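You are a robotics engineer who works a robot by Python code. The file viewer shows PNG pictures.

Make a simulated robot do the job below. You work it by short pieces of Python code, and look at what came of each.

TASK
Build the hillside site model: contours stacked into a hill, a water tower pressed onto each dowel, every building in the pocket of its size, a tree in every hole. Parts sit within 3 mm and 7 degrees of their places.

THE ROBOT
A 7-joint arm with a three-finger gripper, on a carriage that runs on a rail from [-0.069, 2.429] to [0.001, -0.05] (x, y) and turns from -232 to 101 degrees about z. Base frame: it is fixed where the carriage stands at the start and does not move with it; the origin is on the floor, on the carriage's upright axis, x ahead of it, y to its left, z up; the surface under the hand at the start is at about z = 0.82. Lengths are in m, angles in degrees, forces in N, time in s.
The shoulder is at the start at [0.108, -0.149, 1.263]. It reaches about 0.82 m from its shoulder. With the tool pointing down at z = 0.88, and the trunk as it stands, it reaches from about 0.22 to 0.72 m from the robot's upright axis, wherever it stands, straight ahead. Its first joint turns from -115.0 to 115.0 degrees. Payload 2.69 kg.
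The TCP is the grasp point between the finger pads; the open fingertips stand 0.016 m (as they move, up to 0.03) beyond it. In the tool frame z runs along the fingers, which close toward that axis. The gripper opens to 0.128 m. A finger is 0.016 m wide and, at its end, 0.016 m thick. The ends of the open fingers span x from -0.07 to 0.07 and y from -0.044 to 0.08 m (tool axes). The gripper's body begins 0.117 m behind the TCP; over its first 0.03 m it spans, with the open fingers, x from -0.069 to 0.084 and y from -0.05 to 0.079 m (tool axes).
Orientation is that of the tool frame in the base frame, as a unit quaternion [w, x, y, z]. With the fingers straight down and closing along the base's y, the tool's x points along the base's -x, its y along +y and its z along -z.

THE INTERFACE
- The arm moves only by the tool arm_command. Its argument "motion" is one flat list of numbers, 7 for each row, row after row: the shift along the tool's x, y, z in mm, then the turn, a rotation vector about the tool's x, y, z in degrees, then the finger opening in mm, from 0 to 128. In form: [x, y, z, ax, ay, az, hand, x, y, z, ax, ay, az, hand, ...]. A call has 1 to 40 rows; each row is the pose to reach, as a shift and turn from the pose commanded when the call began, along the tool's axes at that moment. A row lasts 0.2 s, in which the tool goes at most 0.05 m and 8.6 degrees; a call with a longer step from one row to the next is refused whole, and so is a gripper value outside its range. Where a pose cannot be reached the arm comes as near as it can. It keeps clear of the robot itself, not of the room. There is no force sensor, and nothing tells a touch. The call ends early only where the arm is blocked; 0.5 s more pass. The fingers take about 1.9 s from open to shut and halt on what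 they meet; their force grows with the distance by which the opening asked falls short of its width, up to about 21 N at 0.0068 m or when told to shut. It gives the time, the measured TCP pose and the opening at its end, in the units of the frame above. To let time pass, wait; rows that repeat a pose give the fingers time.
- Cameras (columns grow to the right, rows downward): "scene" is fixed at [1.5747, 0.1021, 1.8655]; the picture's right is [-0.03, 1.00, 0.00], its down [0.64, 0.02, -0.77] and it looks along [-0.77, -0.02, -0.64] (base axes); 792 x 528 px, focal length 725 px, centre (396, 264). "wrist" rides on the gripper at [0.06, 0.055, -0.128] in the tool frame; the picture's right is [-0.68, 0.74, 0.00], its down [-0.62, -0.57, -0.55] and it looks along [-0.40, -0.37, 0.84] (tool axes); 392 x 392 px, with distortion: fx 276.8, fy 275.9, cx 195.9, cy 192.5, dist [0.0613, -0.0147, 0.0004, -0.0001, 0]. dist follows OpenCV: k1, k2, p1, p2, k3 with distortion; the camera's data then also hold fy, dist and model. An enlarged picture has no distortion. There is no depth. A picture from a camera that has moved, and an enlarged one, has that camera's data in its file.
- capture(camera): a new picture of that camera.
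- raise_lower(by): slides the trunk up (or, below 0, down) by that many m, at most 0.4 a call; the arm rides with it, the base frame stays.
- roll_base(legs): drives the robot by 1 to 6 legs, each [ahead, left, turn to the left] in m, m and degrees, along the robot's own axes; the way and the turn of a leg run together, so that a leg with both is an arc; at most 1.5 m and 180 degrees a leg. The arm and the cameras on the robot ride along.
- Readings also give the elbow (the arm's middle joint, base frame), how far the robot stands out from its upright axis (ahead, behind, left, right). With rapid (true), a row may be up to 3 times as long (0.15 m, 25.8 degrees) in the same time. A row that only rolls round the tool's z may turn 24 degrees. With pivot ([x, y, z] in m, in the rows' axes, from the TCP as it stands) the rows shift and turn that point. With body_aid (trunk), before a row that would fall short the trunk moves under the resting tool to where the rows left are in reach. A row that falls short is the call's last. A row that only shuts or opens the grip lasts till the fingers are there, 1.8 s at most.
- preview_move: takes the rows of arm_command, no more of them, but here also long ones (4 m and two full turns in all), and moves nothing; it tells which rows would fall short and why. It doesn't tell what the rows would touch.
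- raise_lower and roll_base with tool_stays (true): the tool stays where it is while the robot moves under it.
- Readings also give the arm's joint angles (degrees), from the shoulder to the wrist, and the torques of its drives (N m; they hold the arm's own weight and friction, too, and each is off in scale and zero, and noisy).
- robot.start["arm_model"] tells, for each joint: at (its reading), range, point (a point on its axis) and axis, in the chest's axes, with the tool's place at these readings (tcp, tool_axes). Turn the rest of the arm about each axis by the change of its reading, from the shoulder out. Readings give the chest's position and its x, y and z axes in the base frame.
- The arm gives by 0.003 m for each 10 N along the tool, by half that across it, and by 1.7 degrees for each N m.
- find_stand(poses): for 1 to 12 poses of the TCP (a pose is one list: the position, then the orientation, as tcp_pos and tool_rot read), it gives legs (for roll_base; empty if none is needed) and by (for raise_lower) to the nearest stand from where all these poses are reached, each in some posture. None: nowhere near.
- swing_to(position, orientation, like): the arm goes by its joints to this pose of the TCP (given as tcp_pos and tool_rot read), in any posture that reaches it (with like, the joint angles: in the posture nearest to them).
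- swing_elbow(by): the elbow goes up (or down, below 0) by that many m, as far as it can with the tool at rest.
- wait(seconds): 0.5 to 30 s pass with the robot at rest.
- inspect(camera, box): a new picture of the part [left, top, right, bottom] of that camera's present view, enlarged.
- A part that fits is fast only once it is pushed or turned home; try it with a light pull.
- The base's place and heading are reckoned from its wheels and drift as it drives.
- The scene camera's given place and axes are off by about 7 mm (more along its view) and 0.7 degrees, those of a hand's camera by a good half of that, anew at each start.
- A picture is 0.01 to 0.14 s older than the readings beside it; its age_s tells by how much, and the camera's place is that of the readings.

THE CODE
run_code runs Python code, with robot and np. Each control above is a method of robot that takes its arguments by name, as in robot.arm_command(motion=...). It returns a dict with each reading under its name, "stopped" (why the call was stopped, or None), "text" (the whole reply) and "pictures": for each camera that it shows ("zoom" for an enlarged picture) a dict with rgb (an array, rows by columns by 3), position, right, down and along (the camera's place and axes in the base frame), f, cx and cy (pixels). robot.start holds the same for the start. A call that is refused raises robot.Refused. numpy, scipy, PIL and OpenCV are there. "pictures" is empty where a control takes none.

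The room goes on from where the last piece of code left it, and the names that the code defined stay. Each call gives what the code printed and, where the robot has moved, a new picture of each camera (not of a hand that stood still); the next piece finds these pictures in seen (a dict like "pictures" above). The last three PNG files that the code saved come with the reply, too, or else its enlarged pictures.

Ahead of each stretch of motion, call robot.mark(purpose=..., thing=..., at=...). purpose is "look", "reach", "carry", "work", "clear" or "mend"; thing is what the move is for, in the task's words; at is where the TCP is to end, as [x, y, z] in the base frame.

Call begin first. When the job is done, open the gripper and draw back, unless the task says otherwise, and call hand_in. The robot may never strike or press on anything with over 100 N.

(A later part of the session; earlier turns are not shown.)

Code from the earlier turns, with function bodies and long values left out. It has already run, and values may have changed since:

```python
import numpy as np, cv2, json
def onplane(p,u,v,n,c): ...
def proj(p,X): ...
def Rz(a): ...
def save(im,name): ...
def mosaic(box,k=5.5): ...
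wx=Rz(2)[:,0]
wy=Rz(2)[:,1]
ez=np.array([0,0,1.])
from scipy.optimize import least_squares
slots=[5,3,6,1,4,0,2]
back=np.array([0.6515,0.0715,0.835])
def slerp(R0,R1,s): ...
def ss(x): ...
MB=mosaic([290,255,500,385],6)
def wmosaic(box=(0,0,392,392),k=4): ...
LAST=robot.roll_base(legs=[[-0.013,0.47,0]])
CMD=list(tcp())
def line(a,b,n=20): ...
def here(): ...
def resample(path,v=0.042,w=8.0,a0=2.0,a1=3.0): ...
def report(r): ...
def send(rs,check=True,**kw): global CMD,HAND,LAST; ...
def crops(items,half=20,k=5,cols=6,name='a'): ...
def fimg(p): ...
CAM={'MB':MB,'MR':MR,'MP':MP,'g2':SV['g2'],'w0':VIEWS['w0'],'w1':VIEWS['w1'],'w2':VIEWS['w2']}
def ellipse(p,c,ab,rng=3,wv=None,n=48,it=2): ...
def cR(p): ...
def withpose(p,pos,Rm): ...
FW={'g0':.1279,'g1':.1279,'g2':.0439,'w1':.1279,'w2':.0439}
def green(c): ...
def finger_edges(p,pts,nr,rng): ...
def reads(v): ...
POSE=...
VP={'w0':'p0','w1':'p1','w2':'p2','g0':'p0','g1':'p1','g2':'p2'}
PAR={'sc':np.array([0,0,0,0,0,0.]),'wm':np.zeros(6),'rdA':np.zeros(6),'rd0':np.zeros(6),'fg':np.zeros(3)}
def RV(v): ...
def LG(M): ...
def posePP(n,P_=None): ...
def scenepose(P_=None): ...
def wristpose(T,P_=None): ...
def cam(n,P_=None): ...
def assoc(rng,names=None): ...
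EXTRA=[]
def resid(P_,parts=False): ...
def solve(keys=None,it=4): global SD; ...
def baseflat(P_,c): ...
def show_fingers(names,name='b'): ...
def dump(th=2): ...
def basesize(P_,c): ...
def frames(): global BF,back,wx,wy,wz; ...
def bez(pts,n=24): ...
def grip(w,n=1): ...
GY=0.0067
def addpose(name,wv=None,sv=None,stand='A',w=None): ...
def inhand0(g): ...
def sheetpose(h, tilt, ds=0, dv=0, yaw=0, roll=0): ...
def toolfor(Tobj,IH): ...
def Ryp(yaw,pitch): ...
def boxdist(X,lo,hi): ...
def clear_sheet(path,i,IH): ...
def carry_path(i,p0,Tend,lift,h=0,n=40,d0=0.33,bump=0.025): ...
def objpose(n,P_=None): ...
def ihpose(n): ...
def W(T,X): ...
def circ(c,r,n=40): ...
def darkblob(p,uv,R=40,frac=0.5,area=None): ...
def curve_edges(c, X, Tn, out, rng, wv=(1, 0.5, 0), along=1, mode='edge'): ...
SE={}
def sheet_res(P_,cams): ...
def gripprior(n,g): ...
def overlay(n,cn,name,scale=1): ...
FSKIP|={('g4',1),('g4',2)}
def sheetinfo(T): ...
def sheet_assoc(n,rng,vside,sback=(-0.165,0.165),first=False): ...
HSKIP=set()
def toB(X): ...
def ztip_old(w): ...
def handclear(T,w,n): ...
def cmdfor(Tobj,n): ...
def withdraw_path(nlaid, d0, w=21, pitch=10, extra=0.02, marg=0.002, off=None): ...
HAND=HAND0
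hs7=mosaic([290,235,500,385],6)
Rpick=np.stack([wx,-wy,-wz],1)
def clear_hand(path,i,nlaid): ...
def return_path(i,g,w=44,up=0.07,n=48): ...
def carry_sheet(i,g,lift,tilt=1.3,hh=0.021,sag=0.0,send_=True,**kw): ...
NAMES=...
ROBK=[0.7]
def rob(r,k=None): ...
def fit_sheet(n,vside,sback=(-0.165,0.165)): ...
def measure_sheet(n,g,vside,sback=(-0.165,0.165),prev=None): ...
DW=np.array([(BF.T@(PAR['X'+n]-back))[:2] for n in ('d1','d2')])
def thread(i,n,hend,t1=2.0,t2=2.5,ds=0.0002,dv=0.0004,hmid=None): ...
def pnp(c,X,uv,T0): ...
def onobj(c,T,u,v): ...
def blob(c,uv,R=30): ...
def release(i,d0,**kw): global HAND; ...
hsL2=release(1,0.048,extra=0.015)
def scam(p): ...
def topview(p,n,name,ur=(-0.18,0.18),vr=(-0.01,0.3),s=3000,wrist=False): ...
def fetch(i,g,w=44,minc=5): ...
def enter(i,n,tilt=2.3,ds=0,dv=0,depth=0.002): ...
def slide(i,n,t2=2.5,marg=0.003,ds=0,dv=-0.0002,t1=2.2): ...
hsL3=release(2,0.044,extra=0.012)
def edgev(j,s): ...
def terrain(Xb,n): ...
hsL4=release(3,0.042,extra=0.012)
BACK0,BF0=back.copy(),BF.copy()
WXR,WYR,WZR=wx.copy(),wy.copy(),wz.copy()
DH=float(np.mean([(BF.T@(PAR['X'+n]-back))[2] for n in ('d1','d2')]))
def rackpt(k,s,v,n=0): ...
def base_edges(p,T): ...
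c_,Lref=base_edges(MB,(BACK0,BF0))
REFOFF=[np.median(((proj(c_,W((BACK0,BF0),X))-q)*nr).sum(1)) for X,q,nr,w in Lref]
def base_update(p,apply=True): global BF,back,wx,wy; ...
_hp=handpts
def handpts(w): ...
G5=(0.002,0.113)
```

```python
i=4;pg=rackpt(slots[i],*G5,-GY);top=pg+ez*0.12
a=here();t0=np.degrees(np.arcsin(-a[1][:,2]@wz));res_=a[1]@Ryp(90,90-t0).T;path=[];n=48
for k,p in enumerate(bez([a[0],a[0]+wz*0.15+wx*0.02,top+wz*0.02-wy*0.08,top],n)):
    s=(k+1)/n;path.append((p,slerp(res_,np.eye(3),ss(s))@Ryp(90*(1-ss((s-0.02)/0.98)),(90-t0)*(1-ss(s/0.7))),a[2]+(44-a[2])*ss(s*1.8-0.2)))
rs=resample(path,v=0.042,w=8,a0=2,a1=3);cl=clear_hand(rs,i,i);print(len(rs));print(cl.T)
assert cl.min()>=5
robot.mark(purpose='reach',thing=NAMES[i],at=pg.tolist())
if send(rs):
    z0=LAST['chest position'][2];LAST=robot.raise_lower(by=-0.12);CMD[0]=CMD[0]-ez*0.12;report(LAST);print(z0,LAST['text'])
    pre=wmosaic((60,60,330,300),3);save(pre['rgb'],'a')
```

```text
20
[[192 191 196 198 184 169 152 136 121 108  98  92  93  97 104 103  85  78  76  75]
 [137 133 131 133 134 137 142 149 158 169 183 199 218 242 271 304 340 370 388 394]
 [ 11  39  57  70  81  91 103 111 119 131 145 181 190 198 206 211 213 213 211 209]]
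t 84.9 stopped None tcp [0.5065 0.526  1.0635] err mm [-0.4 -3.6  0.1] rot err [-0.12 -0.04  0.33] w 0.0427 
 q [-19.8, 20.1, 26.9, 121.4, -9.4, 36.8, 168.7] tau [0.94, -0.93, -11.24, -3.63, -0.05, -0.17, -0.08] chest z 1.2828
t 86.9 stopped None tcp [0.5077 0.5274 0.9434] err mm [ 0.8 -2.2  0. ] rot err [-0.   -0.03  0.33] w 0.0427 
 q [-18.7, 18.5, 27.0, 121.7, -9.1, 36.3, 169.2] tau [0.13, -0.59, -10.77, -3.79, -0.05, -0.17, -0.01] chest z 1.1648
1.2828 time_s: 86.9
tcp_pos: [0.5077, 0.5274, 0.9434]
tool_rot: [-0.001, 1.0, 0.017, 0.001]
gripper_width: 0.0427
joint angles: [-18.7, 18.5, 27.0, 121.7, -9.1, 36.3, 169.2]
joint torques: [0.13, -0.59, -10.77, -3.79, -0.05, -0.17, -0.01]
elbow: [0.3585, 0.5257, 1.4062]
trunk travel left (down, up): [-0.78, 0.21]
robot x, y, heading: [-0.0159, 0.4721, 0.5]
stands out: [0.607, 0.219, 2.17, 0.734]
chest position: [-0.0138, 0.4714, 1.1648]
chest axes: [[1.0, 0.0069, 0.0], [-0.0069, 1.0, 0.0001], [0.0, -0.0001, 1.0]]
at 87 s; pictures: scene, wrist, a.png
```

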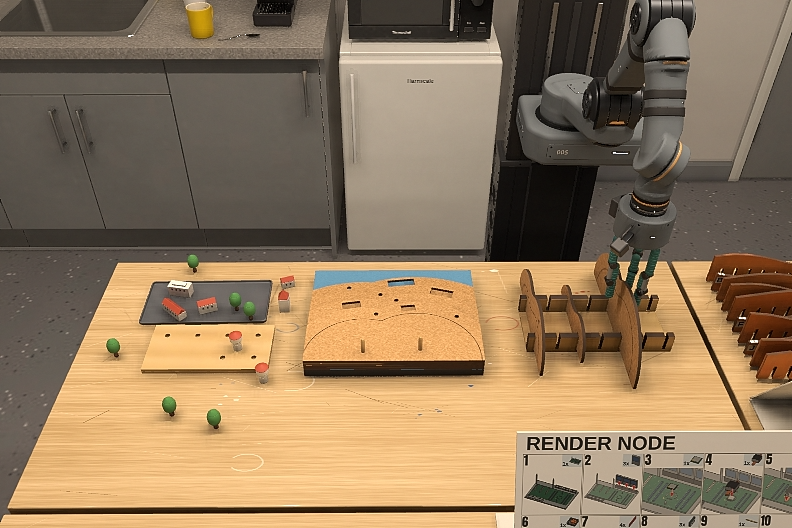

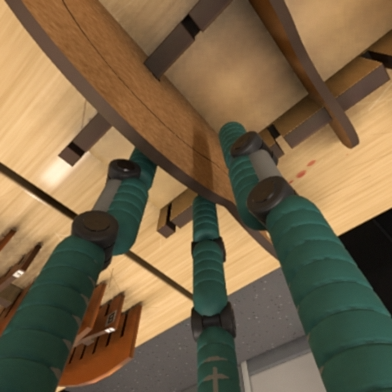

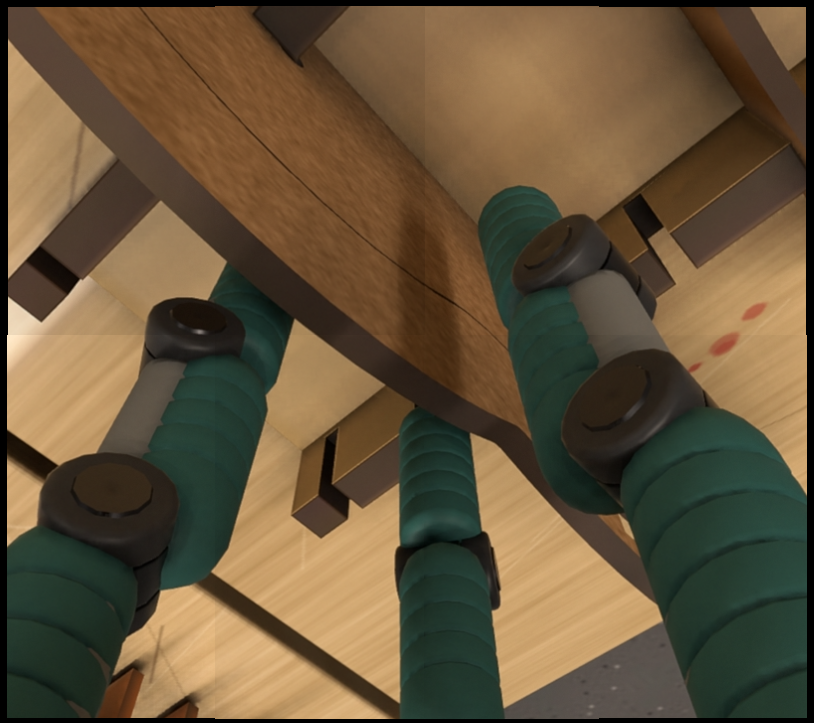

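```python
grip(0)
if carry_sheet(4,G5,0.105,tilt=3.0,hh=0.012,d0=0.47,bump=0.03):
    hw=wmosaic((0,0,392,392),4);save(hw['rgb'],'b')
    measure_sheet('14',G5,0,sback=(-0.165,0.16));overlay('14','g14','a')
```

```text
t 87.8 stopped None tcp [0.5077 0.5271 0.9434] err mm [ 0.8 -2.5  0. ] rot err [-0.12 -0.04  0.22] w 0.0129 
 q [-18.7, 18.5, 27.0, 121.7, -9.3, 36.3, 169.4] tau [-0.43, -0.8, -11.18, -3.91, -0.11, -0.09, -0.03] chest z 1.1648
26
[[  0   0  27  66  94  75  51  39  36  37  42  49  57  64  69  70  71  74  80  88  97 104 105 105 101  99]
 [391 391 391 392 388 359 325 288 250 212 175 142 112  87  69  58  47  39  39  40  41  40  34  26  16  12]
 [ -5  15  47  86 120 124 123 121 114 105  97  90  86  84  83  83  84  86  88  90  93  93  87  80  72  67]]
[[ 76  85 107 139 165 159 143 127 120 117 120 129 141 156 171 186 201 215 229 233 227 216 204 197 193 193]
 [361 370 387 407 407 376 344 312 282 256 232 211 193 178 163 149 136 124 113 101  91  82  73  66  63  62]
 [ 98 117 149 188 222 226 226 224 221 218 216 213 174 166 160 153 144 134 122 108  95  79  63  42  24  19]]
ok True
t 93.5 stopped None tcp [0.5277 0.0803 0.9114] err mm [ 1.8 -2.   1.8] rot err [-0.34  0.14 -0.29] w 0.0129 
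 q [64.4, -1.1, 83.1, 105.6, 80.3, 110.5, -133.7] tau [-0.05, -0.6, -14.4, -1.06, -0.34, 1.32, -0.09] chest z 1.1631
g14 0 [464.9949 710.1724] [466.3231 708.4048]
g14 1 [815.1035 696.9549] [817.2159 696.8182]
w14 0 [879.7758 986.4004] None
w14 1 [335.5606 415.442 ] [329.5849 410.1161]
chi2 190.59929848361026 2104
chi2 186.20015403877449 2204
chi2 186.20597316836853 2204
chi2 186.20604516802615 2204
holes rel dowel feet mm [[0.48, 0.65, 69.33], [0.51, -0.18, 69.71]] tilt/roll/yaw [ 3.45 -0.05 -0.44]
ih [ 0.7422 -0.6897  0.9629  6.9995 -2.7118  3.0414] p [-0.1133  0.0835  1.7901 -2.2001  0.7478 -4.7494] [('g14', 0, 32), ('g14', 1, 32), ('g14', 'back', 40), ('w14', 1, 2)]
at 93 s; pictures: scene, wrist, b.png, a.png
```

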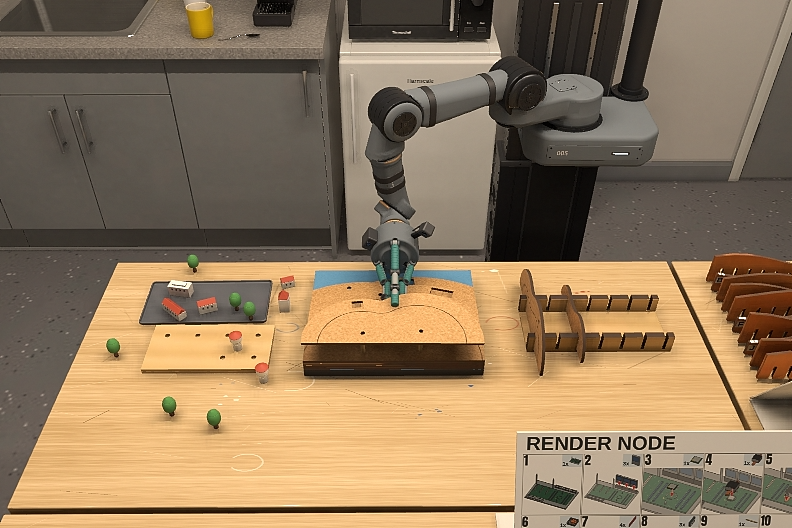

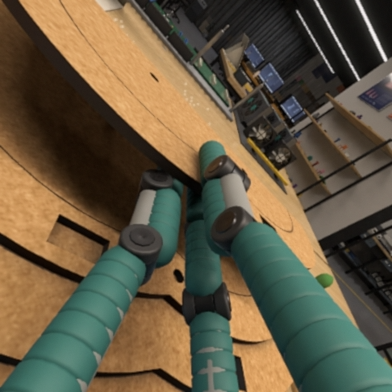

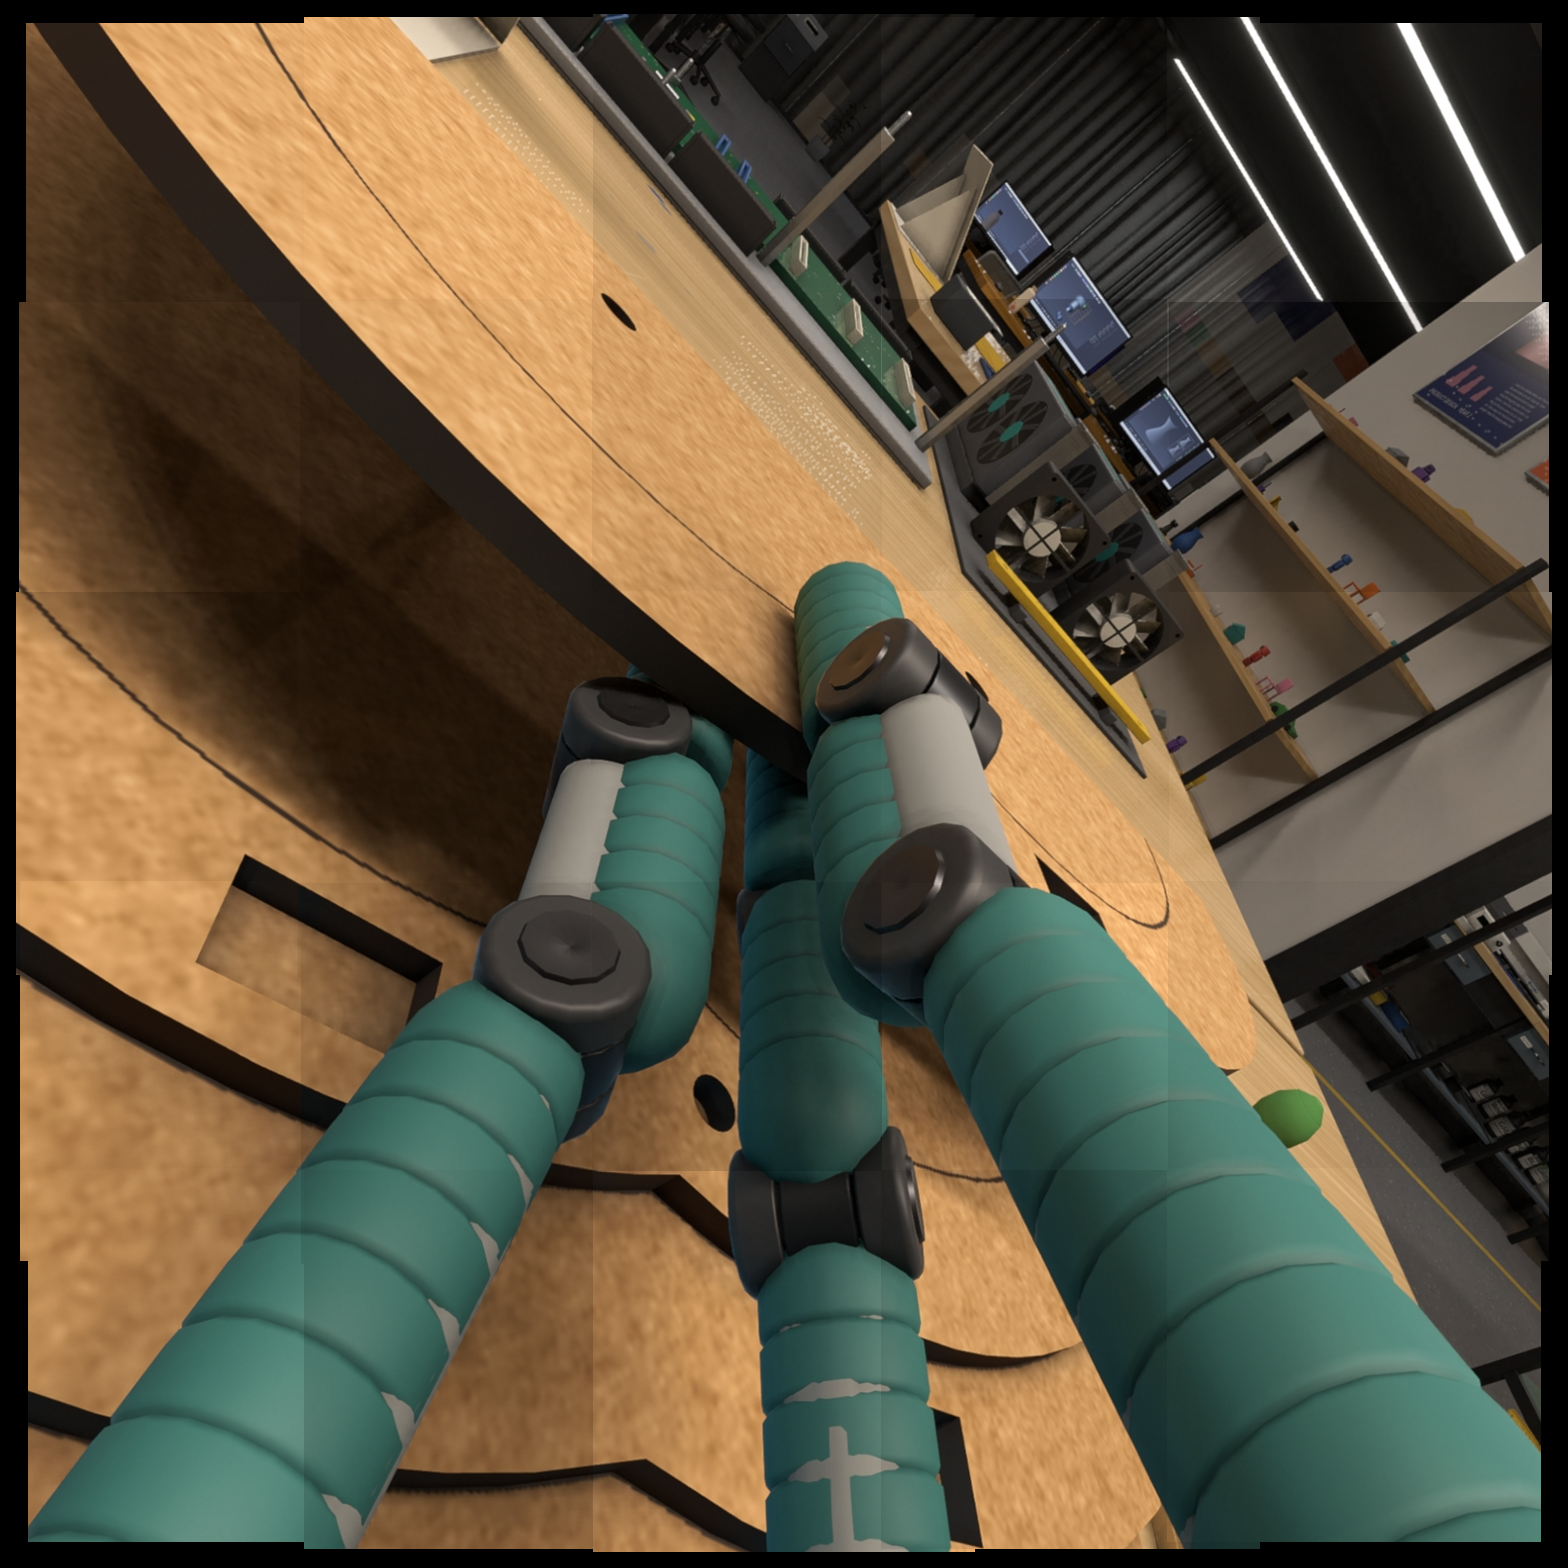

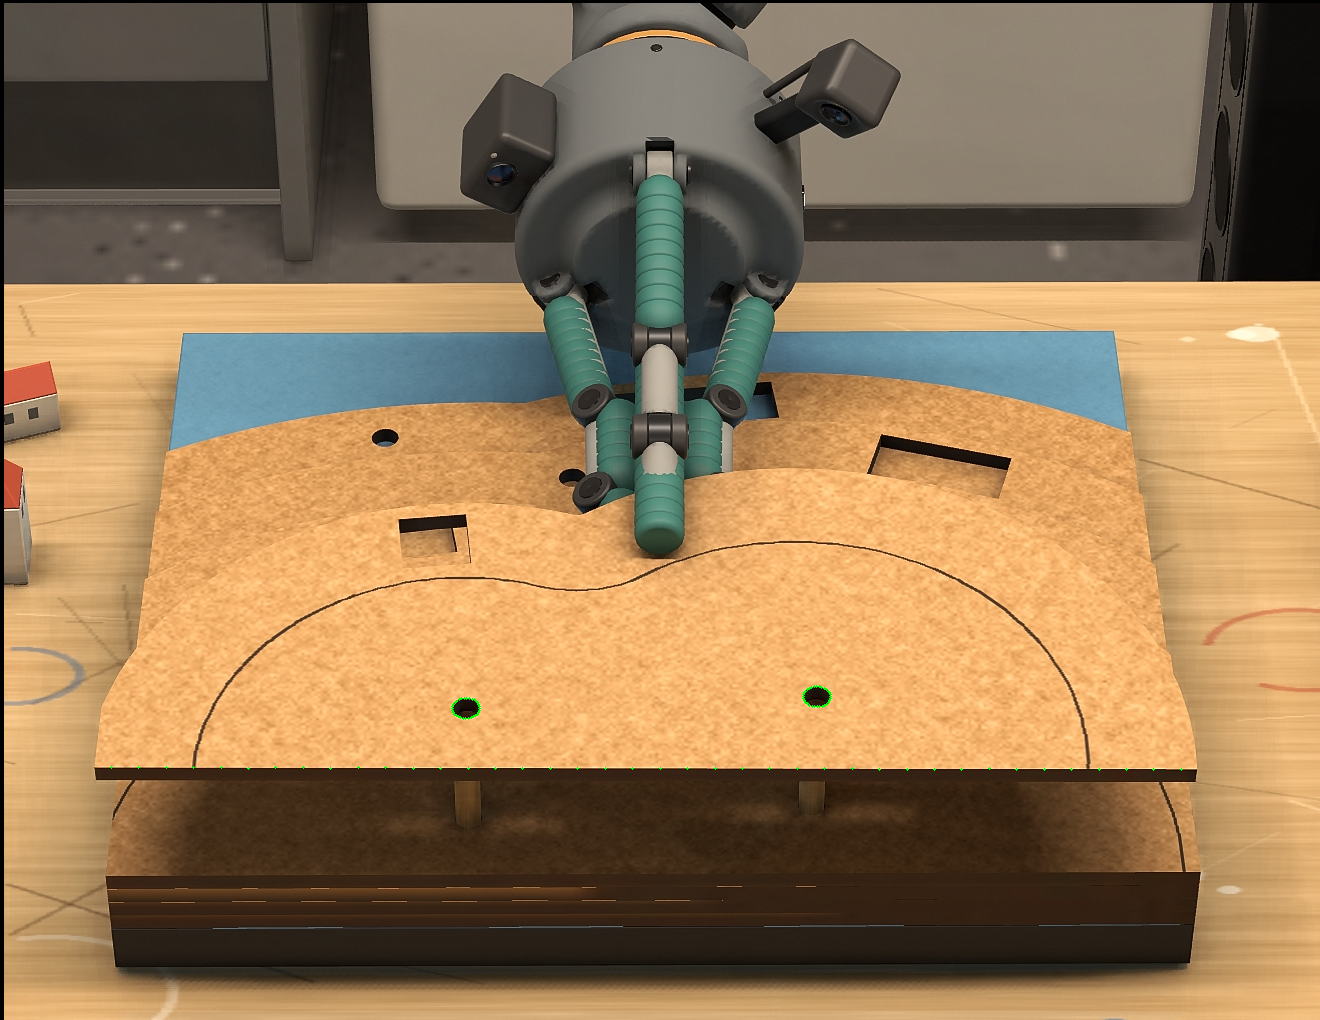

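```python
cs4=scam(hsL4)
def onB(c,u,v,n): return toB(onplane(c,u,v,BF[:,2],BF[:,2]@back+n))[0]
TP={'p4_br':onB(cs4,754.5,450.3,.024),'p4_fr':onB(cs4,748,417.3,.024),'p4_bl':onB(cs4,669,457,.024),'p4_fl':onB(cs4,664,424,.024),'t4a':onB(cs4,*ellipse(hsL4,(517,474),(14,10),3,(1,.5,0))[0],.024),'p3_br':onB(cs4,427,431.3,.018),
 'k3':np.array([-0.03415,0.1767,0.018]),'k5':onB(cs4,549,514.5,.024)}
c3=scam(hsL3);X=onplane(c3,535.5,455,wz,wz@BACK0+0.018);TP['k4']=(X-BACK0)@BF0+[0,0,0.006]
print({k:np.round(v*1000,1) for k,v in TP.items()})
TOBS={}
def terr_res(P_,cams):
    out=[np.zeros(0)]
    for (cn,k),(u,v,s,X) in TOBS.items(): out.append((proj(cams[cn],X)[0]-(u,v))/s)
    return np.concatenate(out)
EXTRA.append(terr_res)
def addterr(cn,d):
    for k,(u,v,s) in d.items():TOBS[cn,k]=(u,v,s,back+BF@TP[k])
CAM['w14b']=hw;VP['w14b']='p14'
e=ellipse(hw,(714,1103),(18,31,-25),5,(1,.5,0));print(e)
addterr('w14b',{'p4_br':(245,854,2),'p4_fr':(196,962,2),'p4_bl':(442,963,3),'t4a':(*e[0],2),'p3_br':(959,1417,3),'k4':(677,1175,5),'k3':(646,1460,5)})
crops([(k,hw,u,v) for (cn,k),(u,v,s,X) in TOBS.items()]+[('s',hsL4,*x) for x in [(754.5,450.3),(748,417.3),(669,457),(664,424),(427,431.3)]])
POSE['p14']['cmd_true']=POSE['p14']['cmd'];POSE['p14']['cmd']=None
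FW['g14']=0.0129;FSKIP|={('g14',1),('g14',2)};assoc(5,['g14'])
solve(['ih14','p14'],4);POSE['p14']['cmd']=POSE['p14']['cmd_true']
sheetinfo(objpose('14'));print(PAR['ih14']*1000,PAR['p14']*1000,SD['p14']*1000,terr_res(PAR,{'w14b':cam('w14b')}))
```

```text
{'p4_br': array([ 44.6, 137.6,  24. ]), 'p4_fr': array([ 42.9, 153.9,  24. ]), 'p4_bl': array([ 15.9, 134.5,  24. ]), 'p4_fl': array([ 14.4, 150.7,  24. ]), 't4a': array([-34.7, 126.3,  24. ]), 'p3_br': array([-65.7, 153.9,  18. ]), 'k3': array([-34.2, 176.7,  18. ]), 'k5': array([-24. , 107.1,  24. ]), 'k4': array([-28.8, 142.6,  24. ])}
((714.2576904296875, 1103.199462890625), (35.44931411743164, 61.20900344848633), 153.89581298828125)
chi2 2150.5672550444883 2234
holes rel dowel feet mm [[0.4, 5.4, 64.44], [0.47, 3.05, 66.31]] tilt/roll/yaw [ 2.89 -0.89 -1.22]
[  0.6522   0.3437  -5.6154   1.3376 -17.4672  11.2645] [ 2.4661 -0.3442 -3.8514  4.69   -3.1249 -3.6263] [0.2559 0.1032 0.2806 1.4433 1.5215 1.1117] [  2.2388  -0.4278   0.6389   0.918    5.2319   2.0526  12.257    3.8338 -37.58    -8.9992   4.9448   2.5136   5.2237   5.6653]
at 93 s; pictures: a.png
```

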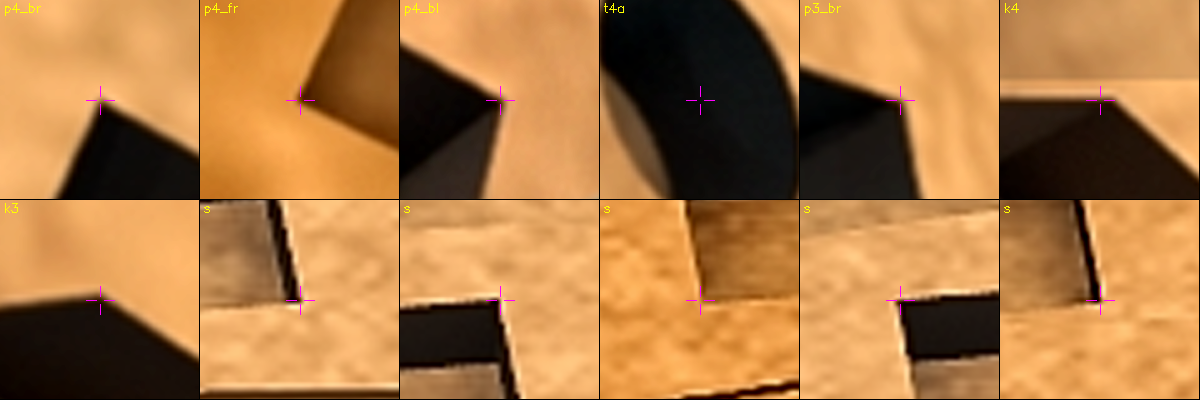

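```python
TOBS.pop(('w14b','p3_br'));addterr('w14b',{'k4':(679.5,1174.5,5),'k3':(646,1459,5),'p4_bl':(442.7,963,3)})
PAR['p14'][:]=0;PAR['ih14'][:]=0;POSE['p14']['cmd']=None;ROBK[0]=1e3;solve(['ih14','p14'],3);ROBK[0]=0.7
solve(['ih14','p14'],4);POSE['p14']['cmd']=POSE['p14']['cmd_true']
sheetinfo(objpose('14'));print(PAR['ih14']*1000,PAR['p14']*1000,SD['p14']*1000,terr_res(PAR,{'w14b':cam('w14b')}))
```

```text
chi2 196.9099230567401 2232
chi2 190.61039678668902 2232
holes rel dowel feet mm [[0.5, 0.59, 69.41], [0.52, 0.06, 69.48]] tilt/roll/yaw [ 3.56  0.12 -0.28]
[ 0.7595 -0.9957  3.0049  9.0603  1.7006 -0.0212] [-2.2441  0.3167  2.0571 -2.2804  0.6895 -6.521 ] [0.2555 0.1011 0.2748 1.4361 1.5112 1.1055] [-0.2673  0.51   -0.7133 -0.7407  0.2091  0.9785  0.1754 -0.1966 -0.5279  0.2497 -0.4257  0.1118]
at 93 s; pictures: none, as the robot has not moved
```

```python
sh=np.array([-0.0013,0.0006,0.0017]);CMD[0]=CMD[0]+sh;POSE['p14']['cmd']=(POSE['p14']['cmd'][0]+sh,POSE['p14']['cmd'][1])
def fit_sheet(n,vside,sback=(-0.165,0.165)):
    ks=['ih'+n,'p'+n];PAR['ih'+n][:]=0;PAR['p'+n][:]=0
    ROBK[0]=1e3;sheet_assoc(n,4,vside,sback,first=True);solve(ks,4);ROBK[0]=0.7
    for rng in (6,3,3): sheet_assoc(n,rng,vside,sback);solve(ks,3)
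    sheetinfo(objpose(n));print('ih',PAR['ih'+n]*1000,'p',PAR['p'+n]*1000,[(cn,kind,len(q)) for (cn,kind,X,q,nr,sg) in SE[n]])
enter(4,'14',3.5,-0.0002,0.0003,depth=0.0025)
HSKIP|={('w15',0)}
measure_sheet('15',G5,0,sback=(-0.165,0.16),prev='14');save(CAM['g15']['rgb'],'a')
```

```text
5 rows
t 94.8 stopped None tcp [0.526  0.0783 0.8975] err mm [ 1.3 -3.4 -1.2] rot err [-0.45 -0.15  0.  ] w 0.0129 
 q [64.5, -1.0, 86.0, 101.8, 79.6, 110.3, -132.8] tau [0.14, -0.82, -14.15, -1.51, -0.28, 1.25, 0.01] chest z 1.1631
g15 0 [467.9757 742.3222] [466.1994 736.9326]
g15 1 [816.3436 726.7959] [814.8872 723.3412]
w15 0 [869.3258 976.1708] None
w15 1 [329.8    410.2792] [329.8303 409.7722]
chi2 210.0166735938109 2269
chi2 204.6449248211928 2369
chi2 204.44805410638088 2369
chi2 204.44859112679998 2369
holes rel dowel feet mm [[0.11, -0.86, 57.74], [0.09, -0.41, 57.78]] tilt/roll/yaw [3.15 0.13 0.24]
ih [ 0.0164  0.1961 -0.4527 -1.9672 -1.2086 -0.1332] p [ 0.4099 -0.4805  0.7218 -4.1425 -3.4677 -1.1036] [('g15', 0, 32), ('g15', 1, 32), ('g15', 'back', 40), ('w15', 1, 2)]
at 95 s; pictures: scene, wrist, a.png
```

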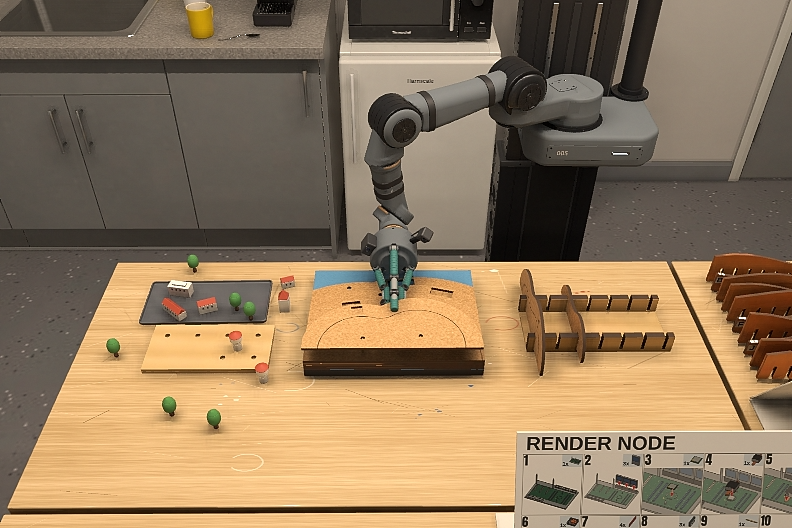

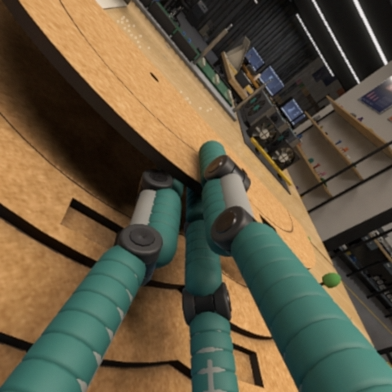

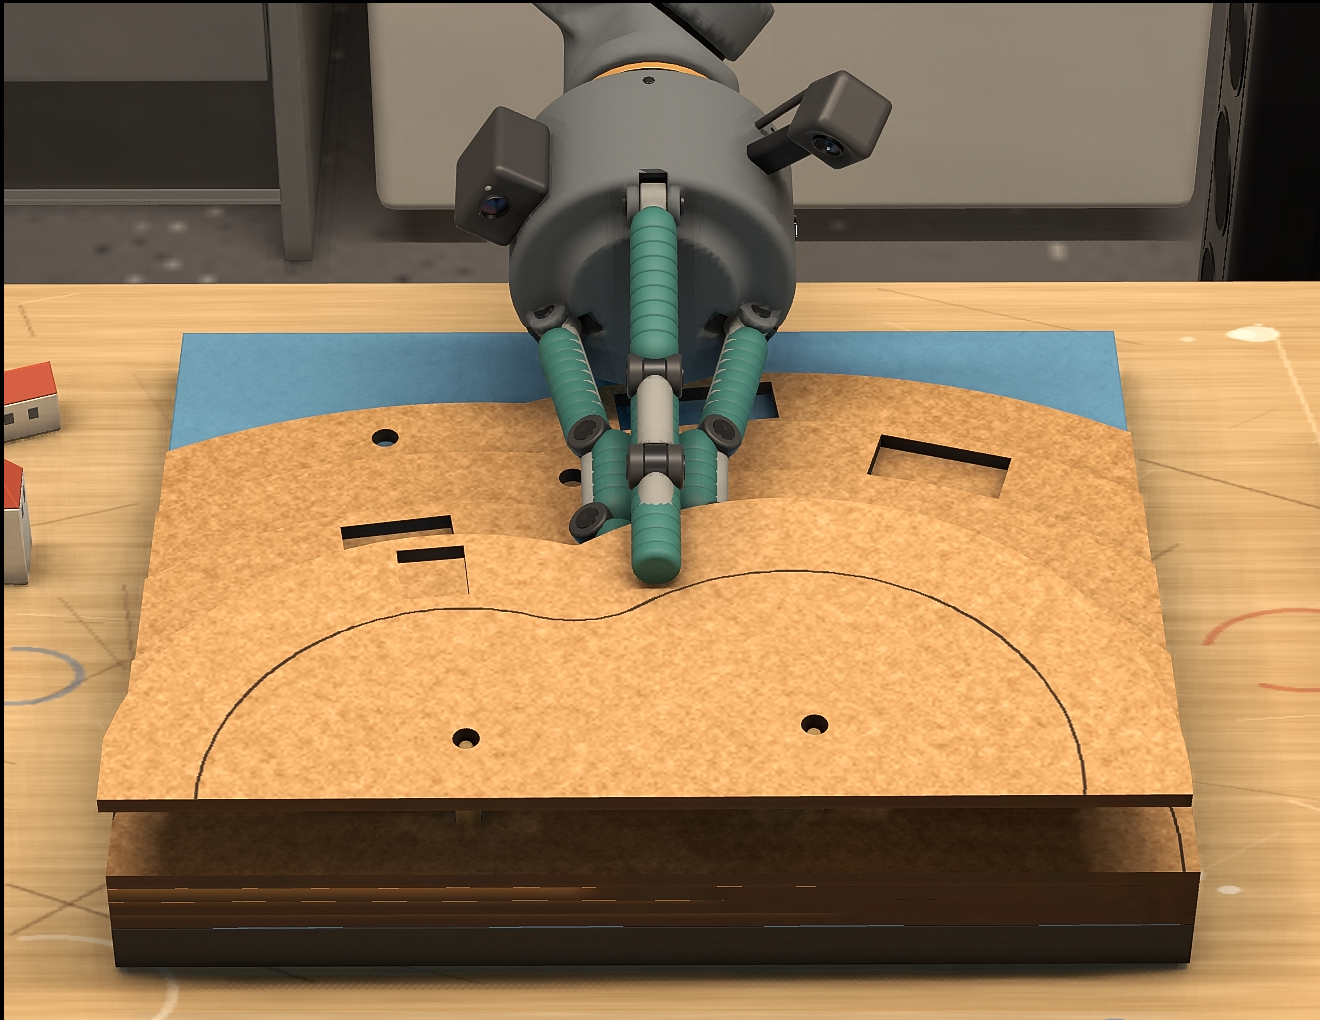

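```python
slide(4,'15',t2=3.7,t1=3.5,marg=0.0025,dv=-0.0001,ds=0)
```

```text
hend 0.05016715639244826 (np.float64(-0.007667156392448259), array([-0.    , -0.0505, -0.117 ]))
5 rows
t 95.9 stopped None tcp [0.5269 0.0797 0.8905] err mm [ 2.7 -2.3 -1.4] rot err [-0.17 -0.29  0.06] w 0.0129 
 q [64.3, -0.8, 87.1, 100.7, 79.9, 109.7, -132.3] tau [0.35, -0.99, -14.58, -1.35, -0.38, 1.4, -0.09] chest z 1.1631
at 96 s; pictures: scene, wrist, a.png
```

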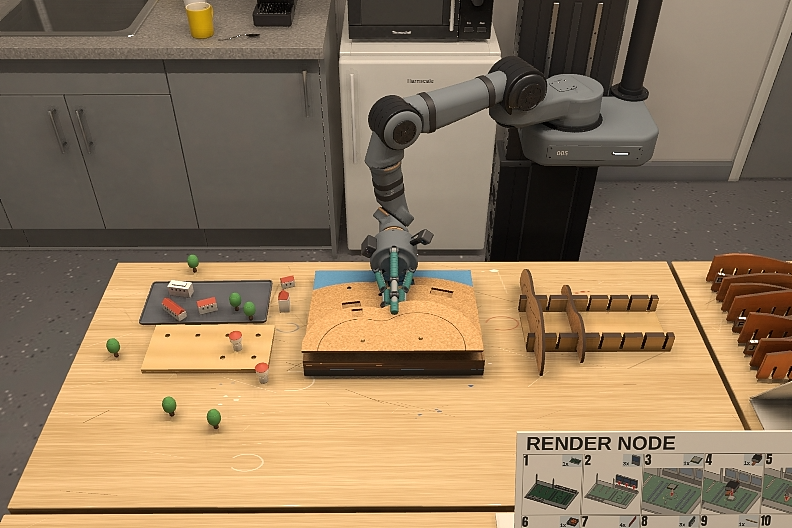

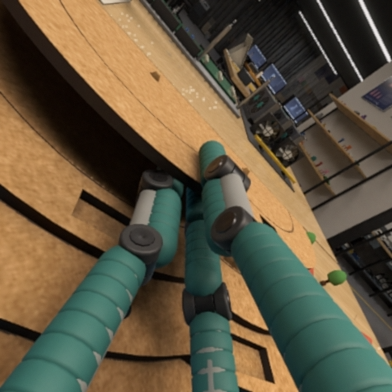

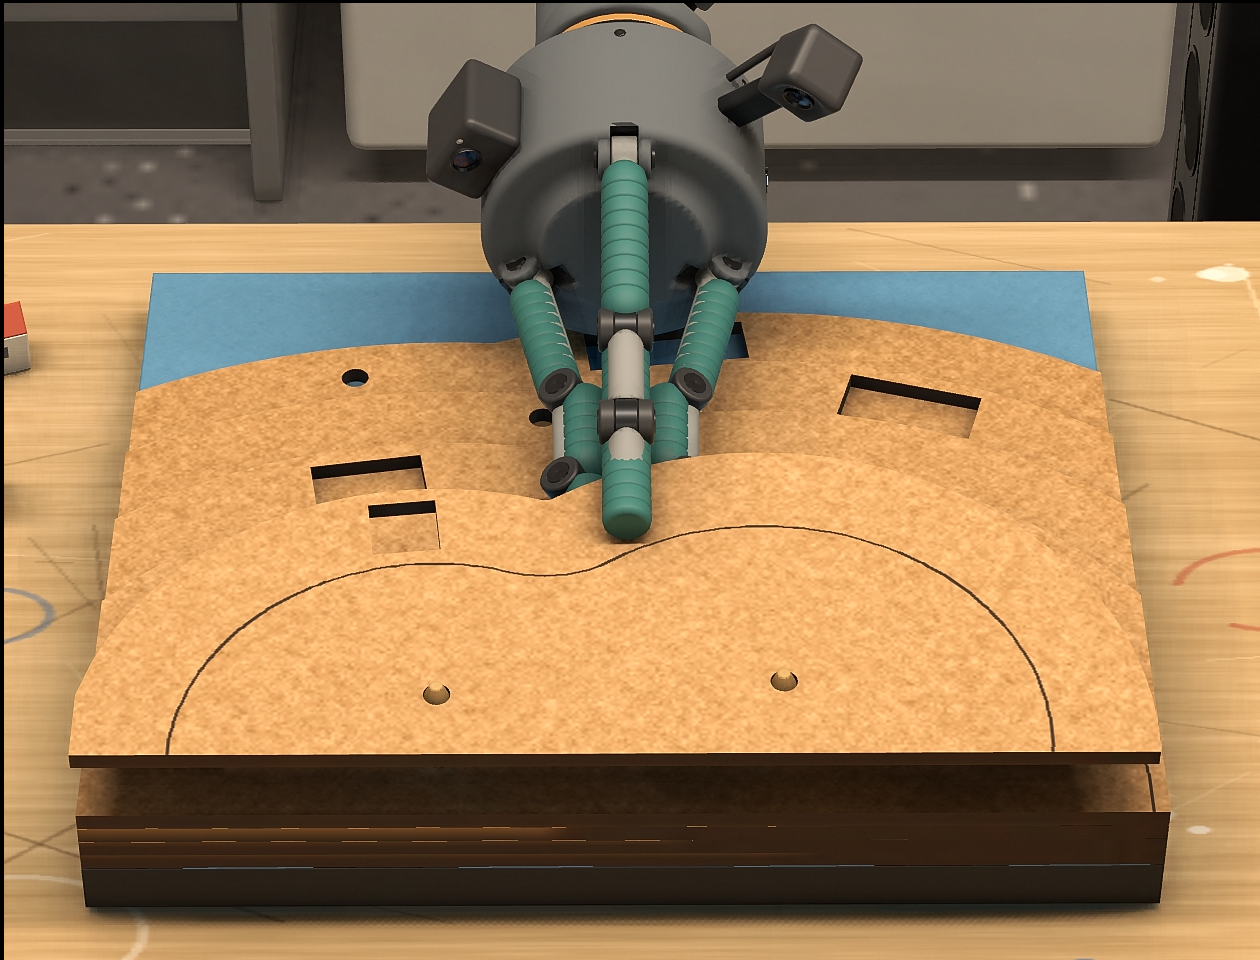

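```python
def release(i,d0,w=22,marg=0.002,**kw):
    global HAND
    wp=withdraw_path(i,d0,w=w,marg=marg,off=wz*0.0003,**kw)
    print([np.round(toB(W((p,Rm),[0,-0.01,0.03]))[0][1:]*1000,1).tolist() for p,Rm,w_ in [here()]+wp[::4]],handclear(CMD,w/1000,i))
    robot.mark(purpose='clear',thing=NAMES[i],at=wp[-1][0].tolist())
    H0=HAND;HAND=w;rs=resample(wp,v=0.012,w=3,a0=2,a1=2);HAND=H0
    send([(CMD[0],CMD[1],w)]+rs)
    p=mosaic([290,235,500,385],6);save(p['rgb'],'a');return p
hsL5=release(4,0.041,extra=0.012)
base_update(hsL5);topview(hsL5,0.030,'b',vr=(-0.01,0.2))
```

```text
[[86.5, 39.7], [88.4, 39.2], [95.7, 38.8], [103.0, 36.2], [110.3, 34.8], [117.6, 33.3], [124.9, 32.6], [132.2, 32.6], [139.5, 32.6]] (np.float64(0.0021822272487728982), array([-0.    , -0.0505, -0.117 ]))
t 98.2 stopped None tcp [0.4739 0.078  0.8869] err mm [ 1.2 -2.6 -1.2] rot err [-0.3  -0.02  0.21] w 0.0216 
 q [68.5, 1.9, 81.6, 110.7, 78.5, 101.4, -133.1] tau [0.67, -0.8, -13.71, -0.43, -0.6, 1.02, 0.02] chest z 1.1631
base shift mm/deg [0.1079 0.6475] 0.013772291447040423 rms 0.6145538247147057 125
at 98 s; pictures: scene, wrist, a.png, b.png
```

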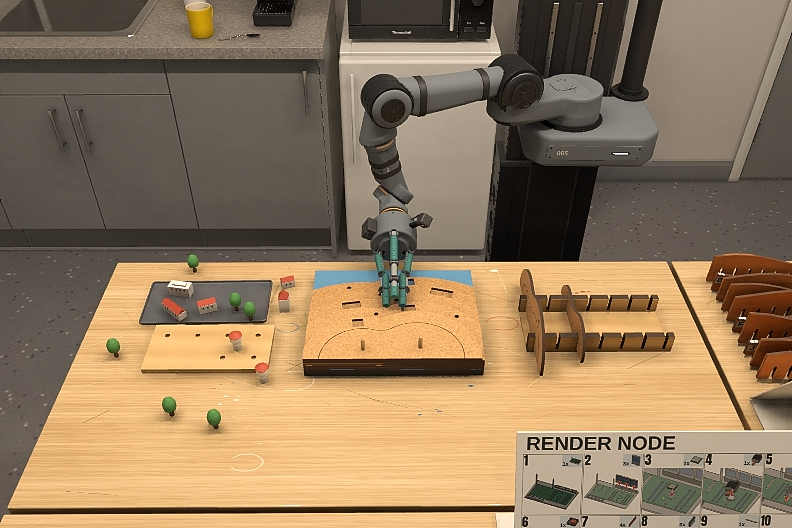

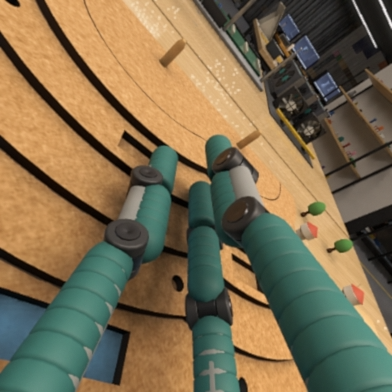

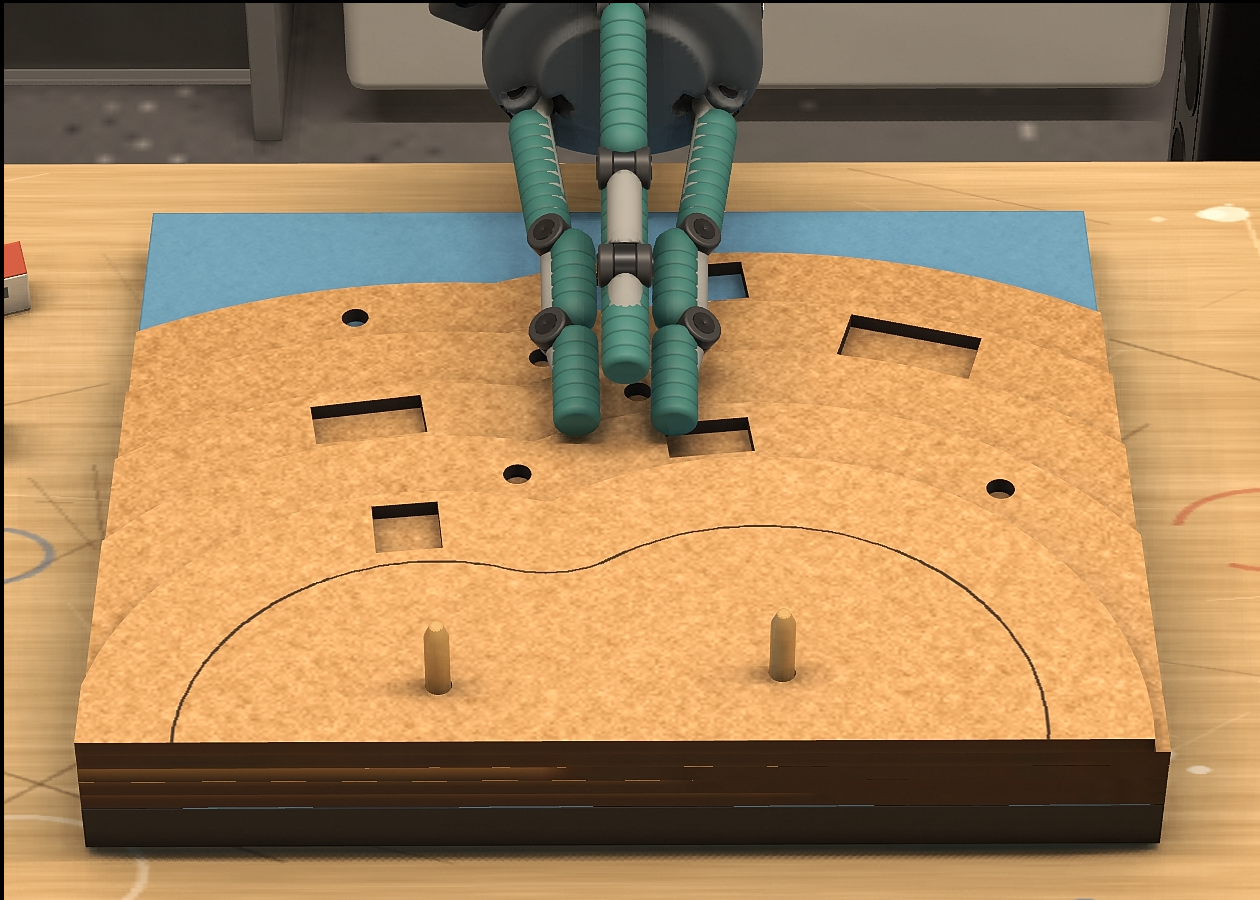

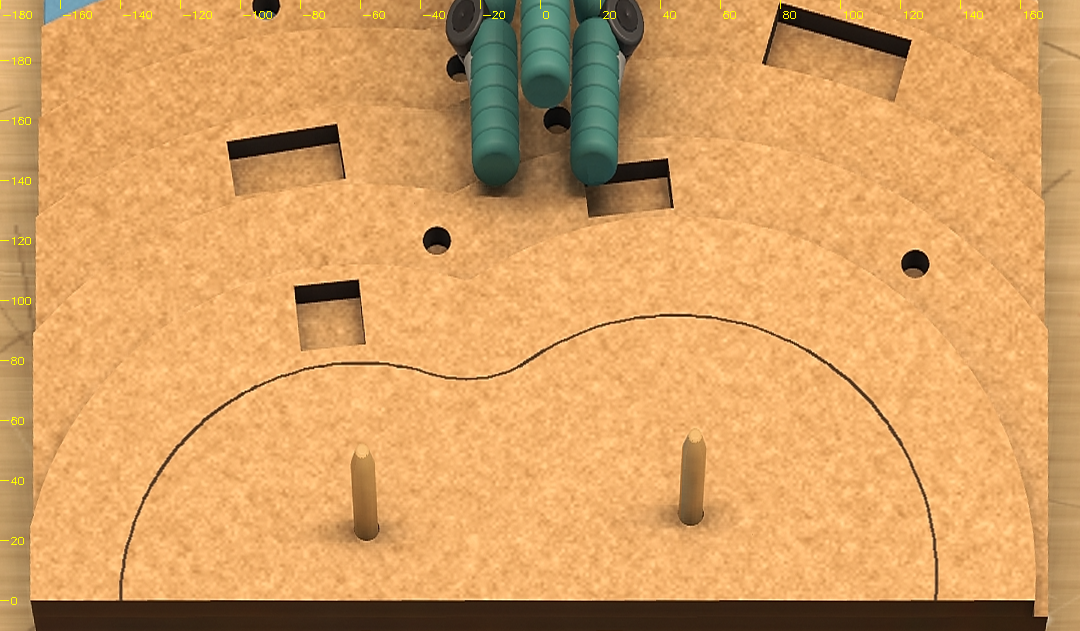

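```python
G6=(0.016,0.088)
for t in (5.5,6.5,7.5): print(t,0.05-handclear(toolfor(sheetpose(0.05,t-0.2),inhand0(G6)),0.022,5)[0])
fetch(5,G6)
```

```text
5.5 0.050784920422335095
6.5 0.049529484971166826
7.5 0.04828594239882005
22
[[193 192 194 194 182 168 154 140 126 113 100  89  78  69  61  56  51  29   9   8   8   8]
 [106 101 100 102 103 106 109 114 119 126 134 142 152 163 175 188 202 211 205 200 198 197]
 [ 12  36  51  59  67  75  80  85  90  97 106 110 116 152 157 157 153 129 103  81  69  64]]
[[-75. -58. -40. -21.  -0.   0.   0.   0.   0.]
 [ 93.  94.  93.  88.  65.  38.  17.   4.   0.]
 [ 27.  20.  12.   4.   0.   0.   0.   0.   0.]]
t 104.0 stopped None tcp [0.5272 0.3586 0.9171] err mm [ 1.7 -3.5 -0.9] rot err [0.22 0.2  0.1 ] w 0.0131 
 q [1.9, 17.4, 35.1, 113.8, -8.8, 36.2, 149.7] tau [1.98, -0.27, -12.83, -5.22, -0.47, -0.64, -0.14] chest z 1.1631
at 104 s; pictures: scene, wrist, a.png
```

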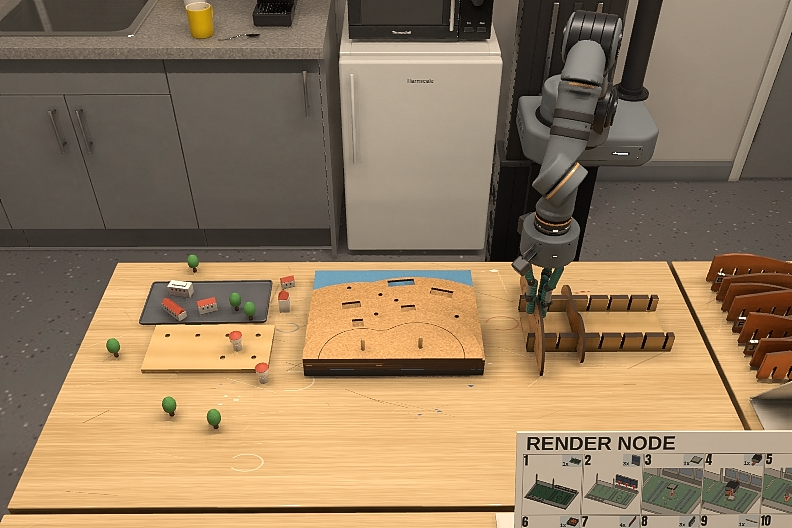

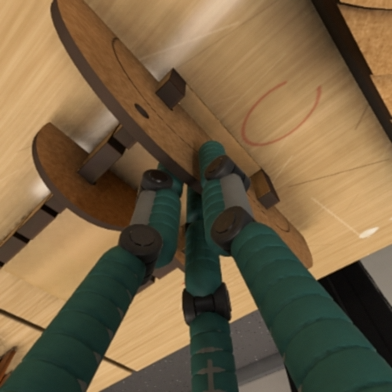

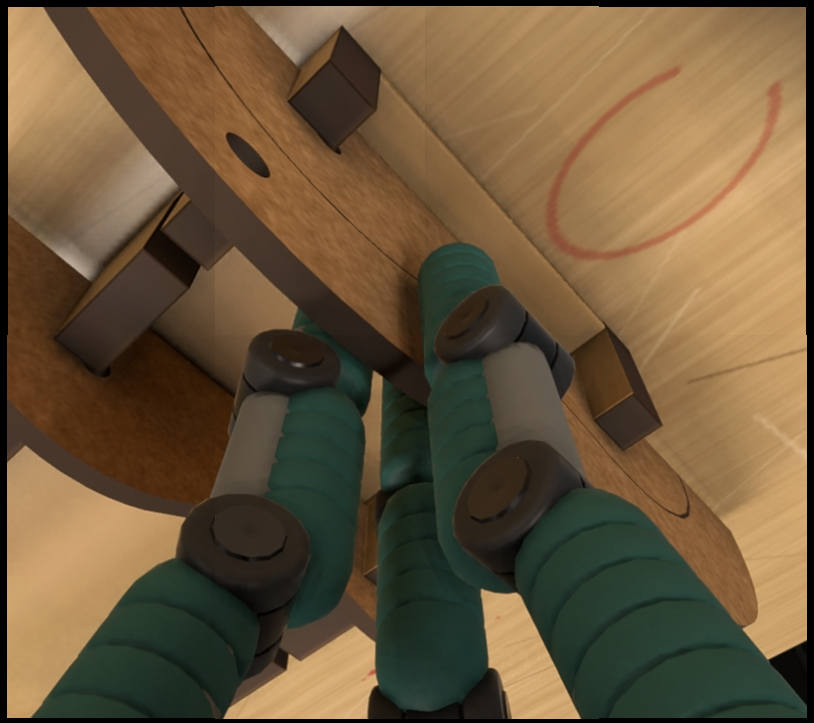

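```python
def carry_path(i,p0,Tend,lift,h=0,n=40,d0=0.33,bump=0.025,side=0.0):
    pa=p0+wy*side+wz*0.001;p1=pa+wz*lift;p2,R2=Tend;out=line((p0,CMD[1],h),(pa,CMD[1],h),2)+line((pa,CMD[1],h),(p1,Rpick,h),10)
    t=np.degrees(np.arcsin(-R2[:,2]@wz));res_=R2@Ryp(90,90-t).T
    A=np.stack([wx,wy,wz],1);d=A.T@(p2-p1)
    for s in np.linspace(0,1,n+1)[1:]:
        p=p1+A@np.array([d[0]*ss(s),d[1]*ss(s/0.8),d[2]*ss((s-d0)/(1-d0))+bump*np.sin(np.pi*min(1,s/0.7)**0.5)])
        out.append((p,slerp(np.eye(3),res_,ss(s))@Ryp(90*ss(s/0.8),(90-t)*ss((s-0.25)/0.7)),h))
    return out
HSKIP|={('w16',0),('w17',0)}
if carry_sheet(5,G6,0.10,tilt=6.2,hh=0.012,d0=0.5,bump=0.02,side=0.0008):
    measure_sheet('16',G6,0,sback=(-0.135,0.127));overlay('16','g16','a');save(CAM['w16']['rgb'],'b')
```

```text
25
[[  0   0  28  67  89  90  91  94 100 107 115 123 130 136 138 137 134 130 127 124 120 114 108 102  99]
 [224 224 224 226 221 205 186 166 145 123 103  84  69  58  52  45  37  36  37  38  37  32  24  16  11]
 [ -5  15  48  87 109 110 109 105  97  89  81  75  72  72  73  76  79  83  86  90  90  85  78  70  65]]
[[ 65  70  87 117 143 156 170 185 200 215 230 244 258 272 284 295 305 314 316 306 295 284 276 271 269]
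 [208 222 231 243 239 221 203 186 170 156 145 135 127 121 114 107  98  90  80  69  59  48  40  35  34]
 [ 72  92 125 164 186 187 186 185 142 139 134 129 127 125 122 117 110 102  92  81  68  55  42  27  22]]
ok True
t 109.4 stopped None tcp [0.5525 0.0929 0.9124] err mm [ 2.  -4.   0.6] rot err [-0.24  0.1  -0.01] w 0.0127 
 q [65.1, -8.0, 79.9, 107.8, 88.6, 106.3, -130.3] tau [-0.02, -0.56, -14.82, -1.34, -0.27, 1.21, 0.01] chest z 1.1627
g16 0 [465.0348 710.6692] [455.0119 708.8391]
g16 1 [815.1544 696.8555] [805.3509 695.0504]
w16 0 [ 969.7775 1140.7527] None
w16 1 [403.5254 562.5517] [408.5111 574.4735]
chi2 219.79027156652256 2400
chi2 214.65954613200043 2500
chi2 214.66876332507985 2500
chi2 214.67008134912803 2500
holes rel dowel feet mm [[-3.06, 1.11, 68.79], [-3.07, 1.21, 69.2]] tilt/roll/yaw [6.66 0.1  0.06]
ih [-1.1251 -0.545  -0.4693  6.6058  2.4462 -0.2236] p [ 0.4339 -1.7864  1.001  -1.6829  1.3327 -1.2282] [('g16', 0, 32), ('g16', 1, 32), ('g16', 'back', 40), ('w16', 1, 2)]
at 109 s; pictures: scene, wrist, a.png, b.png
```

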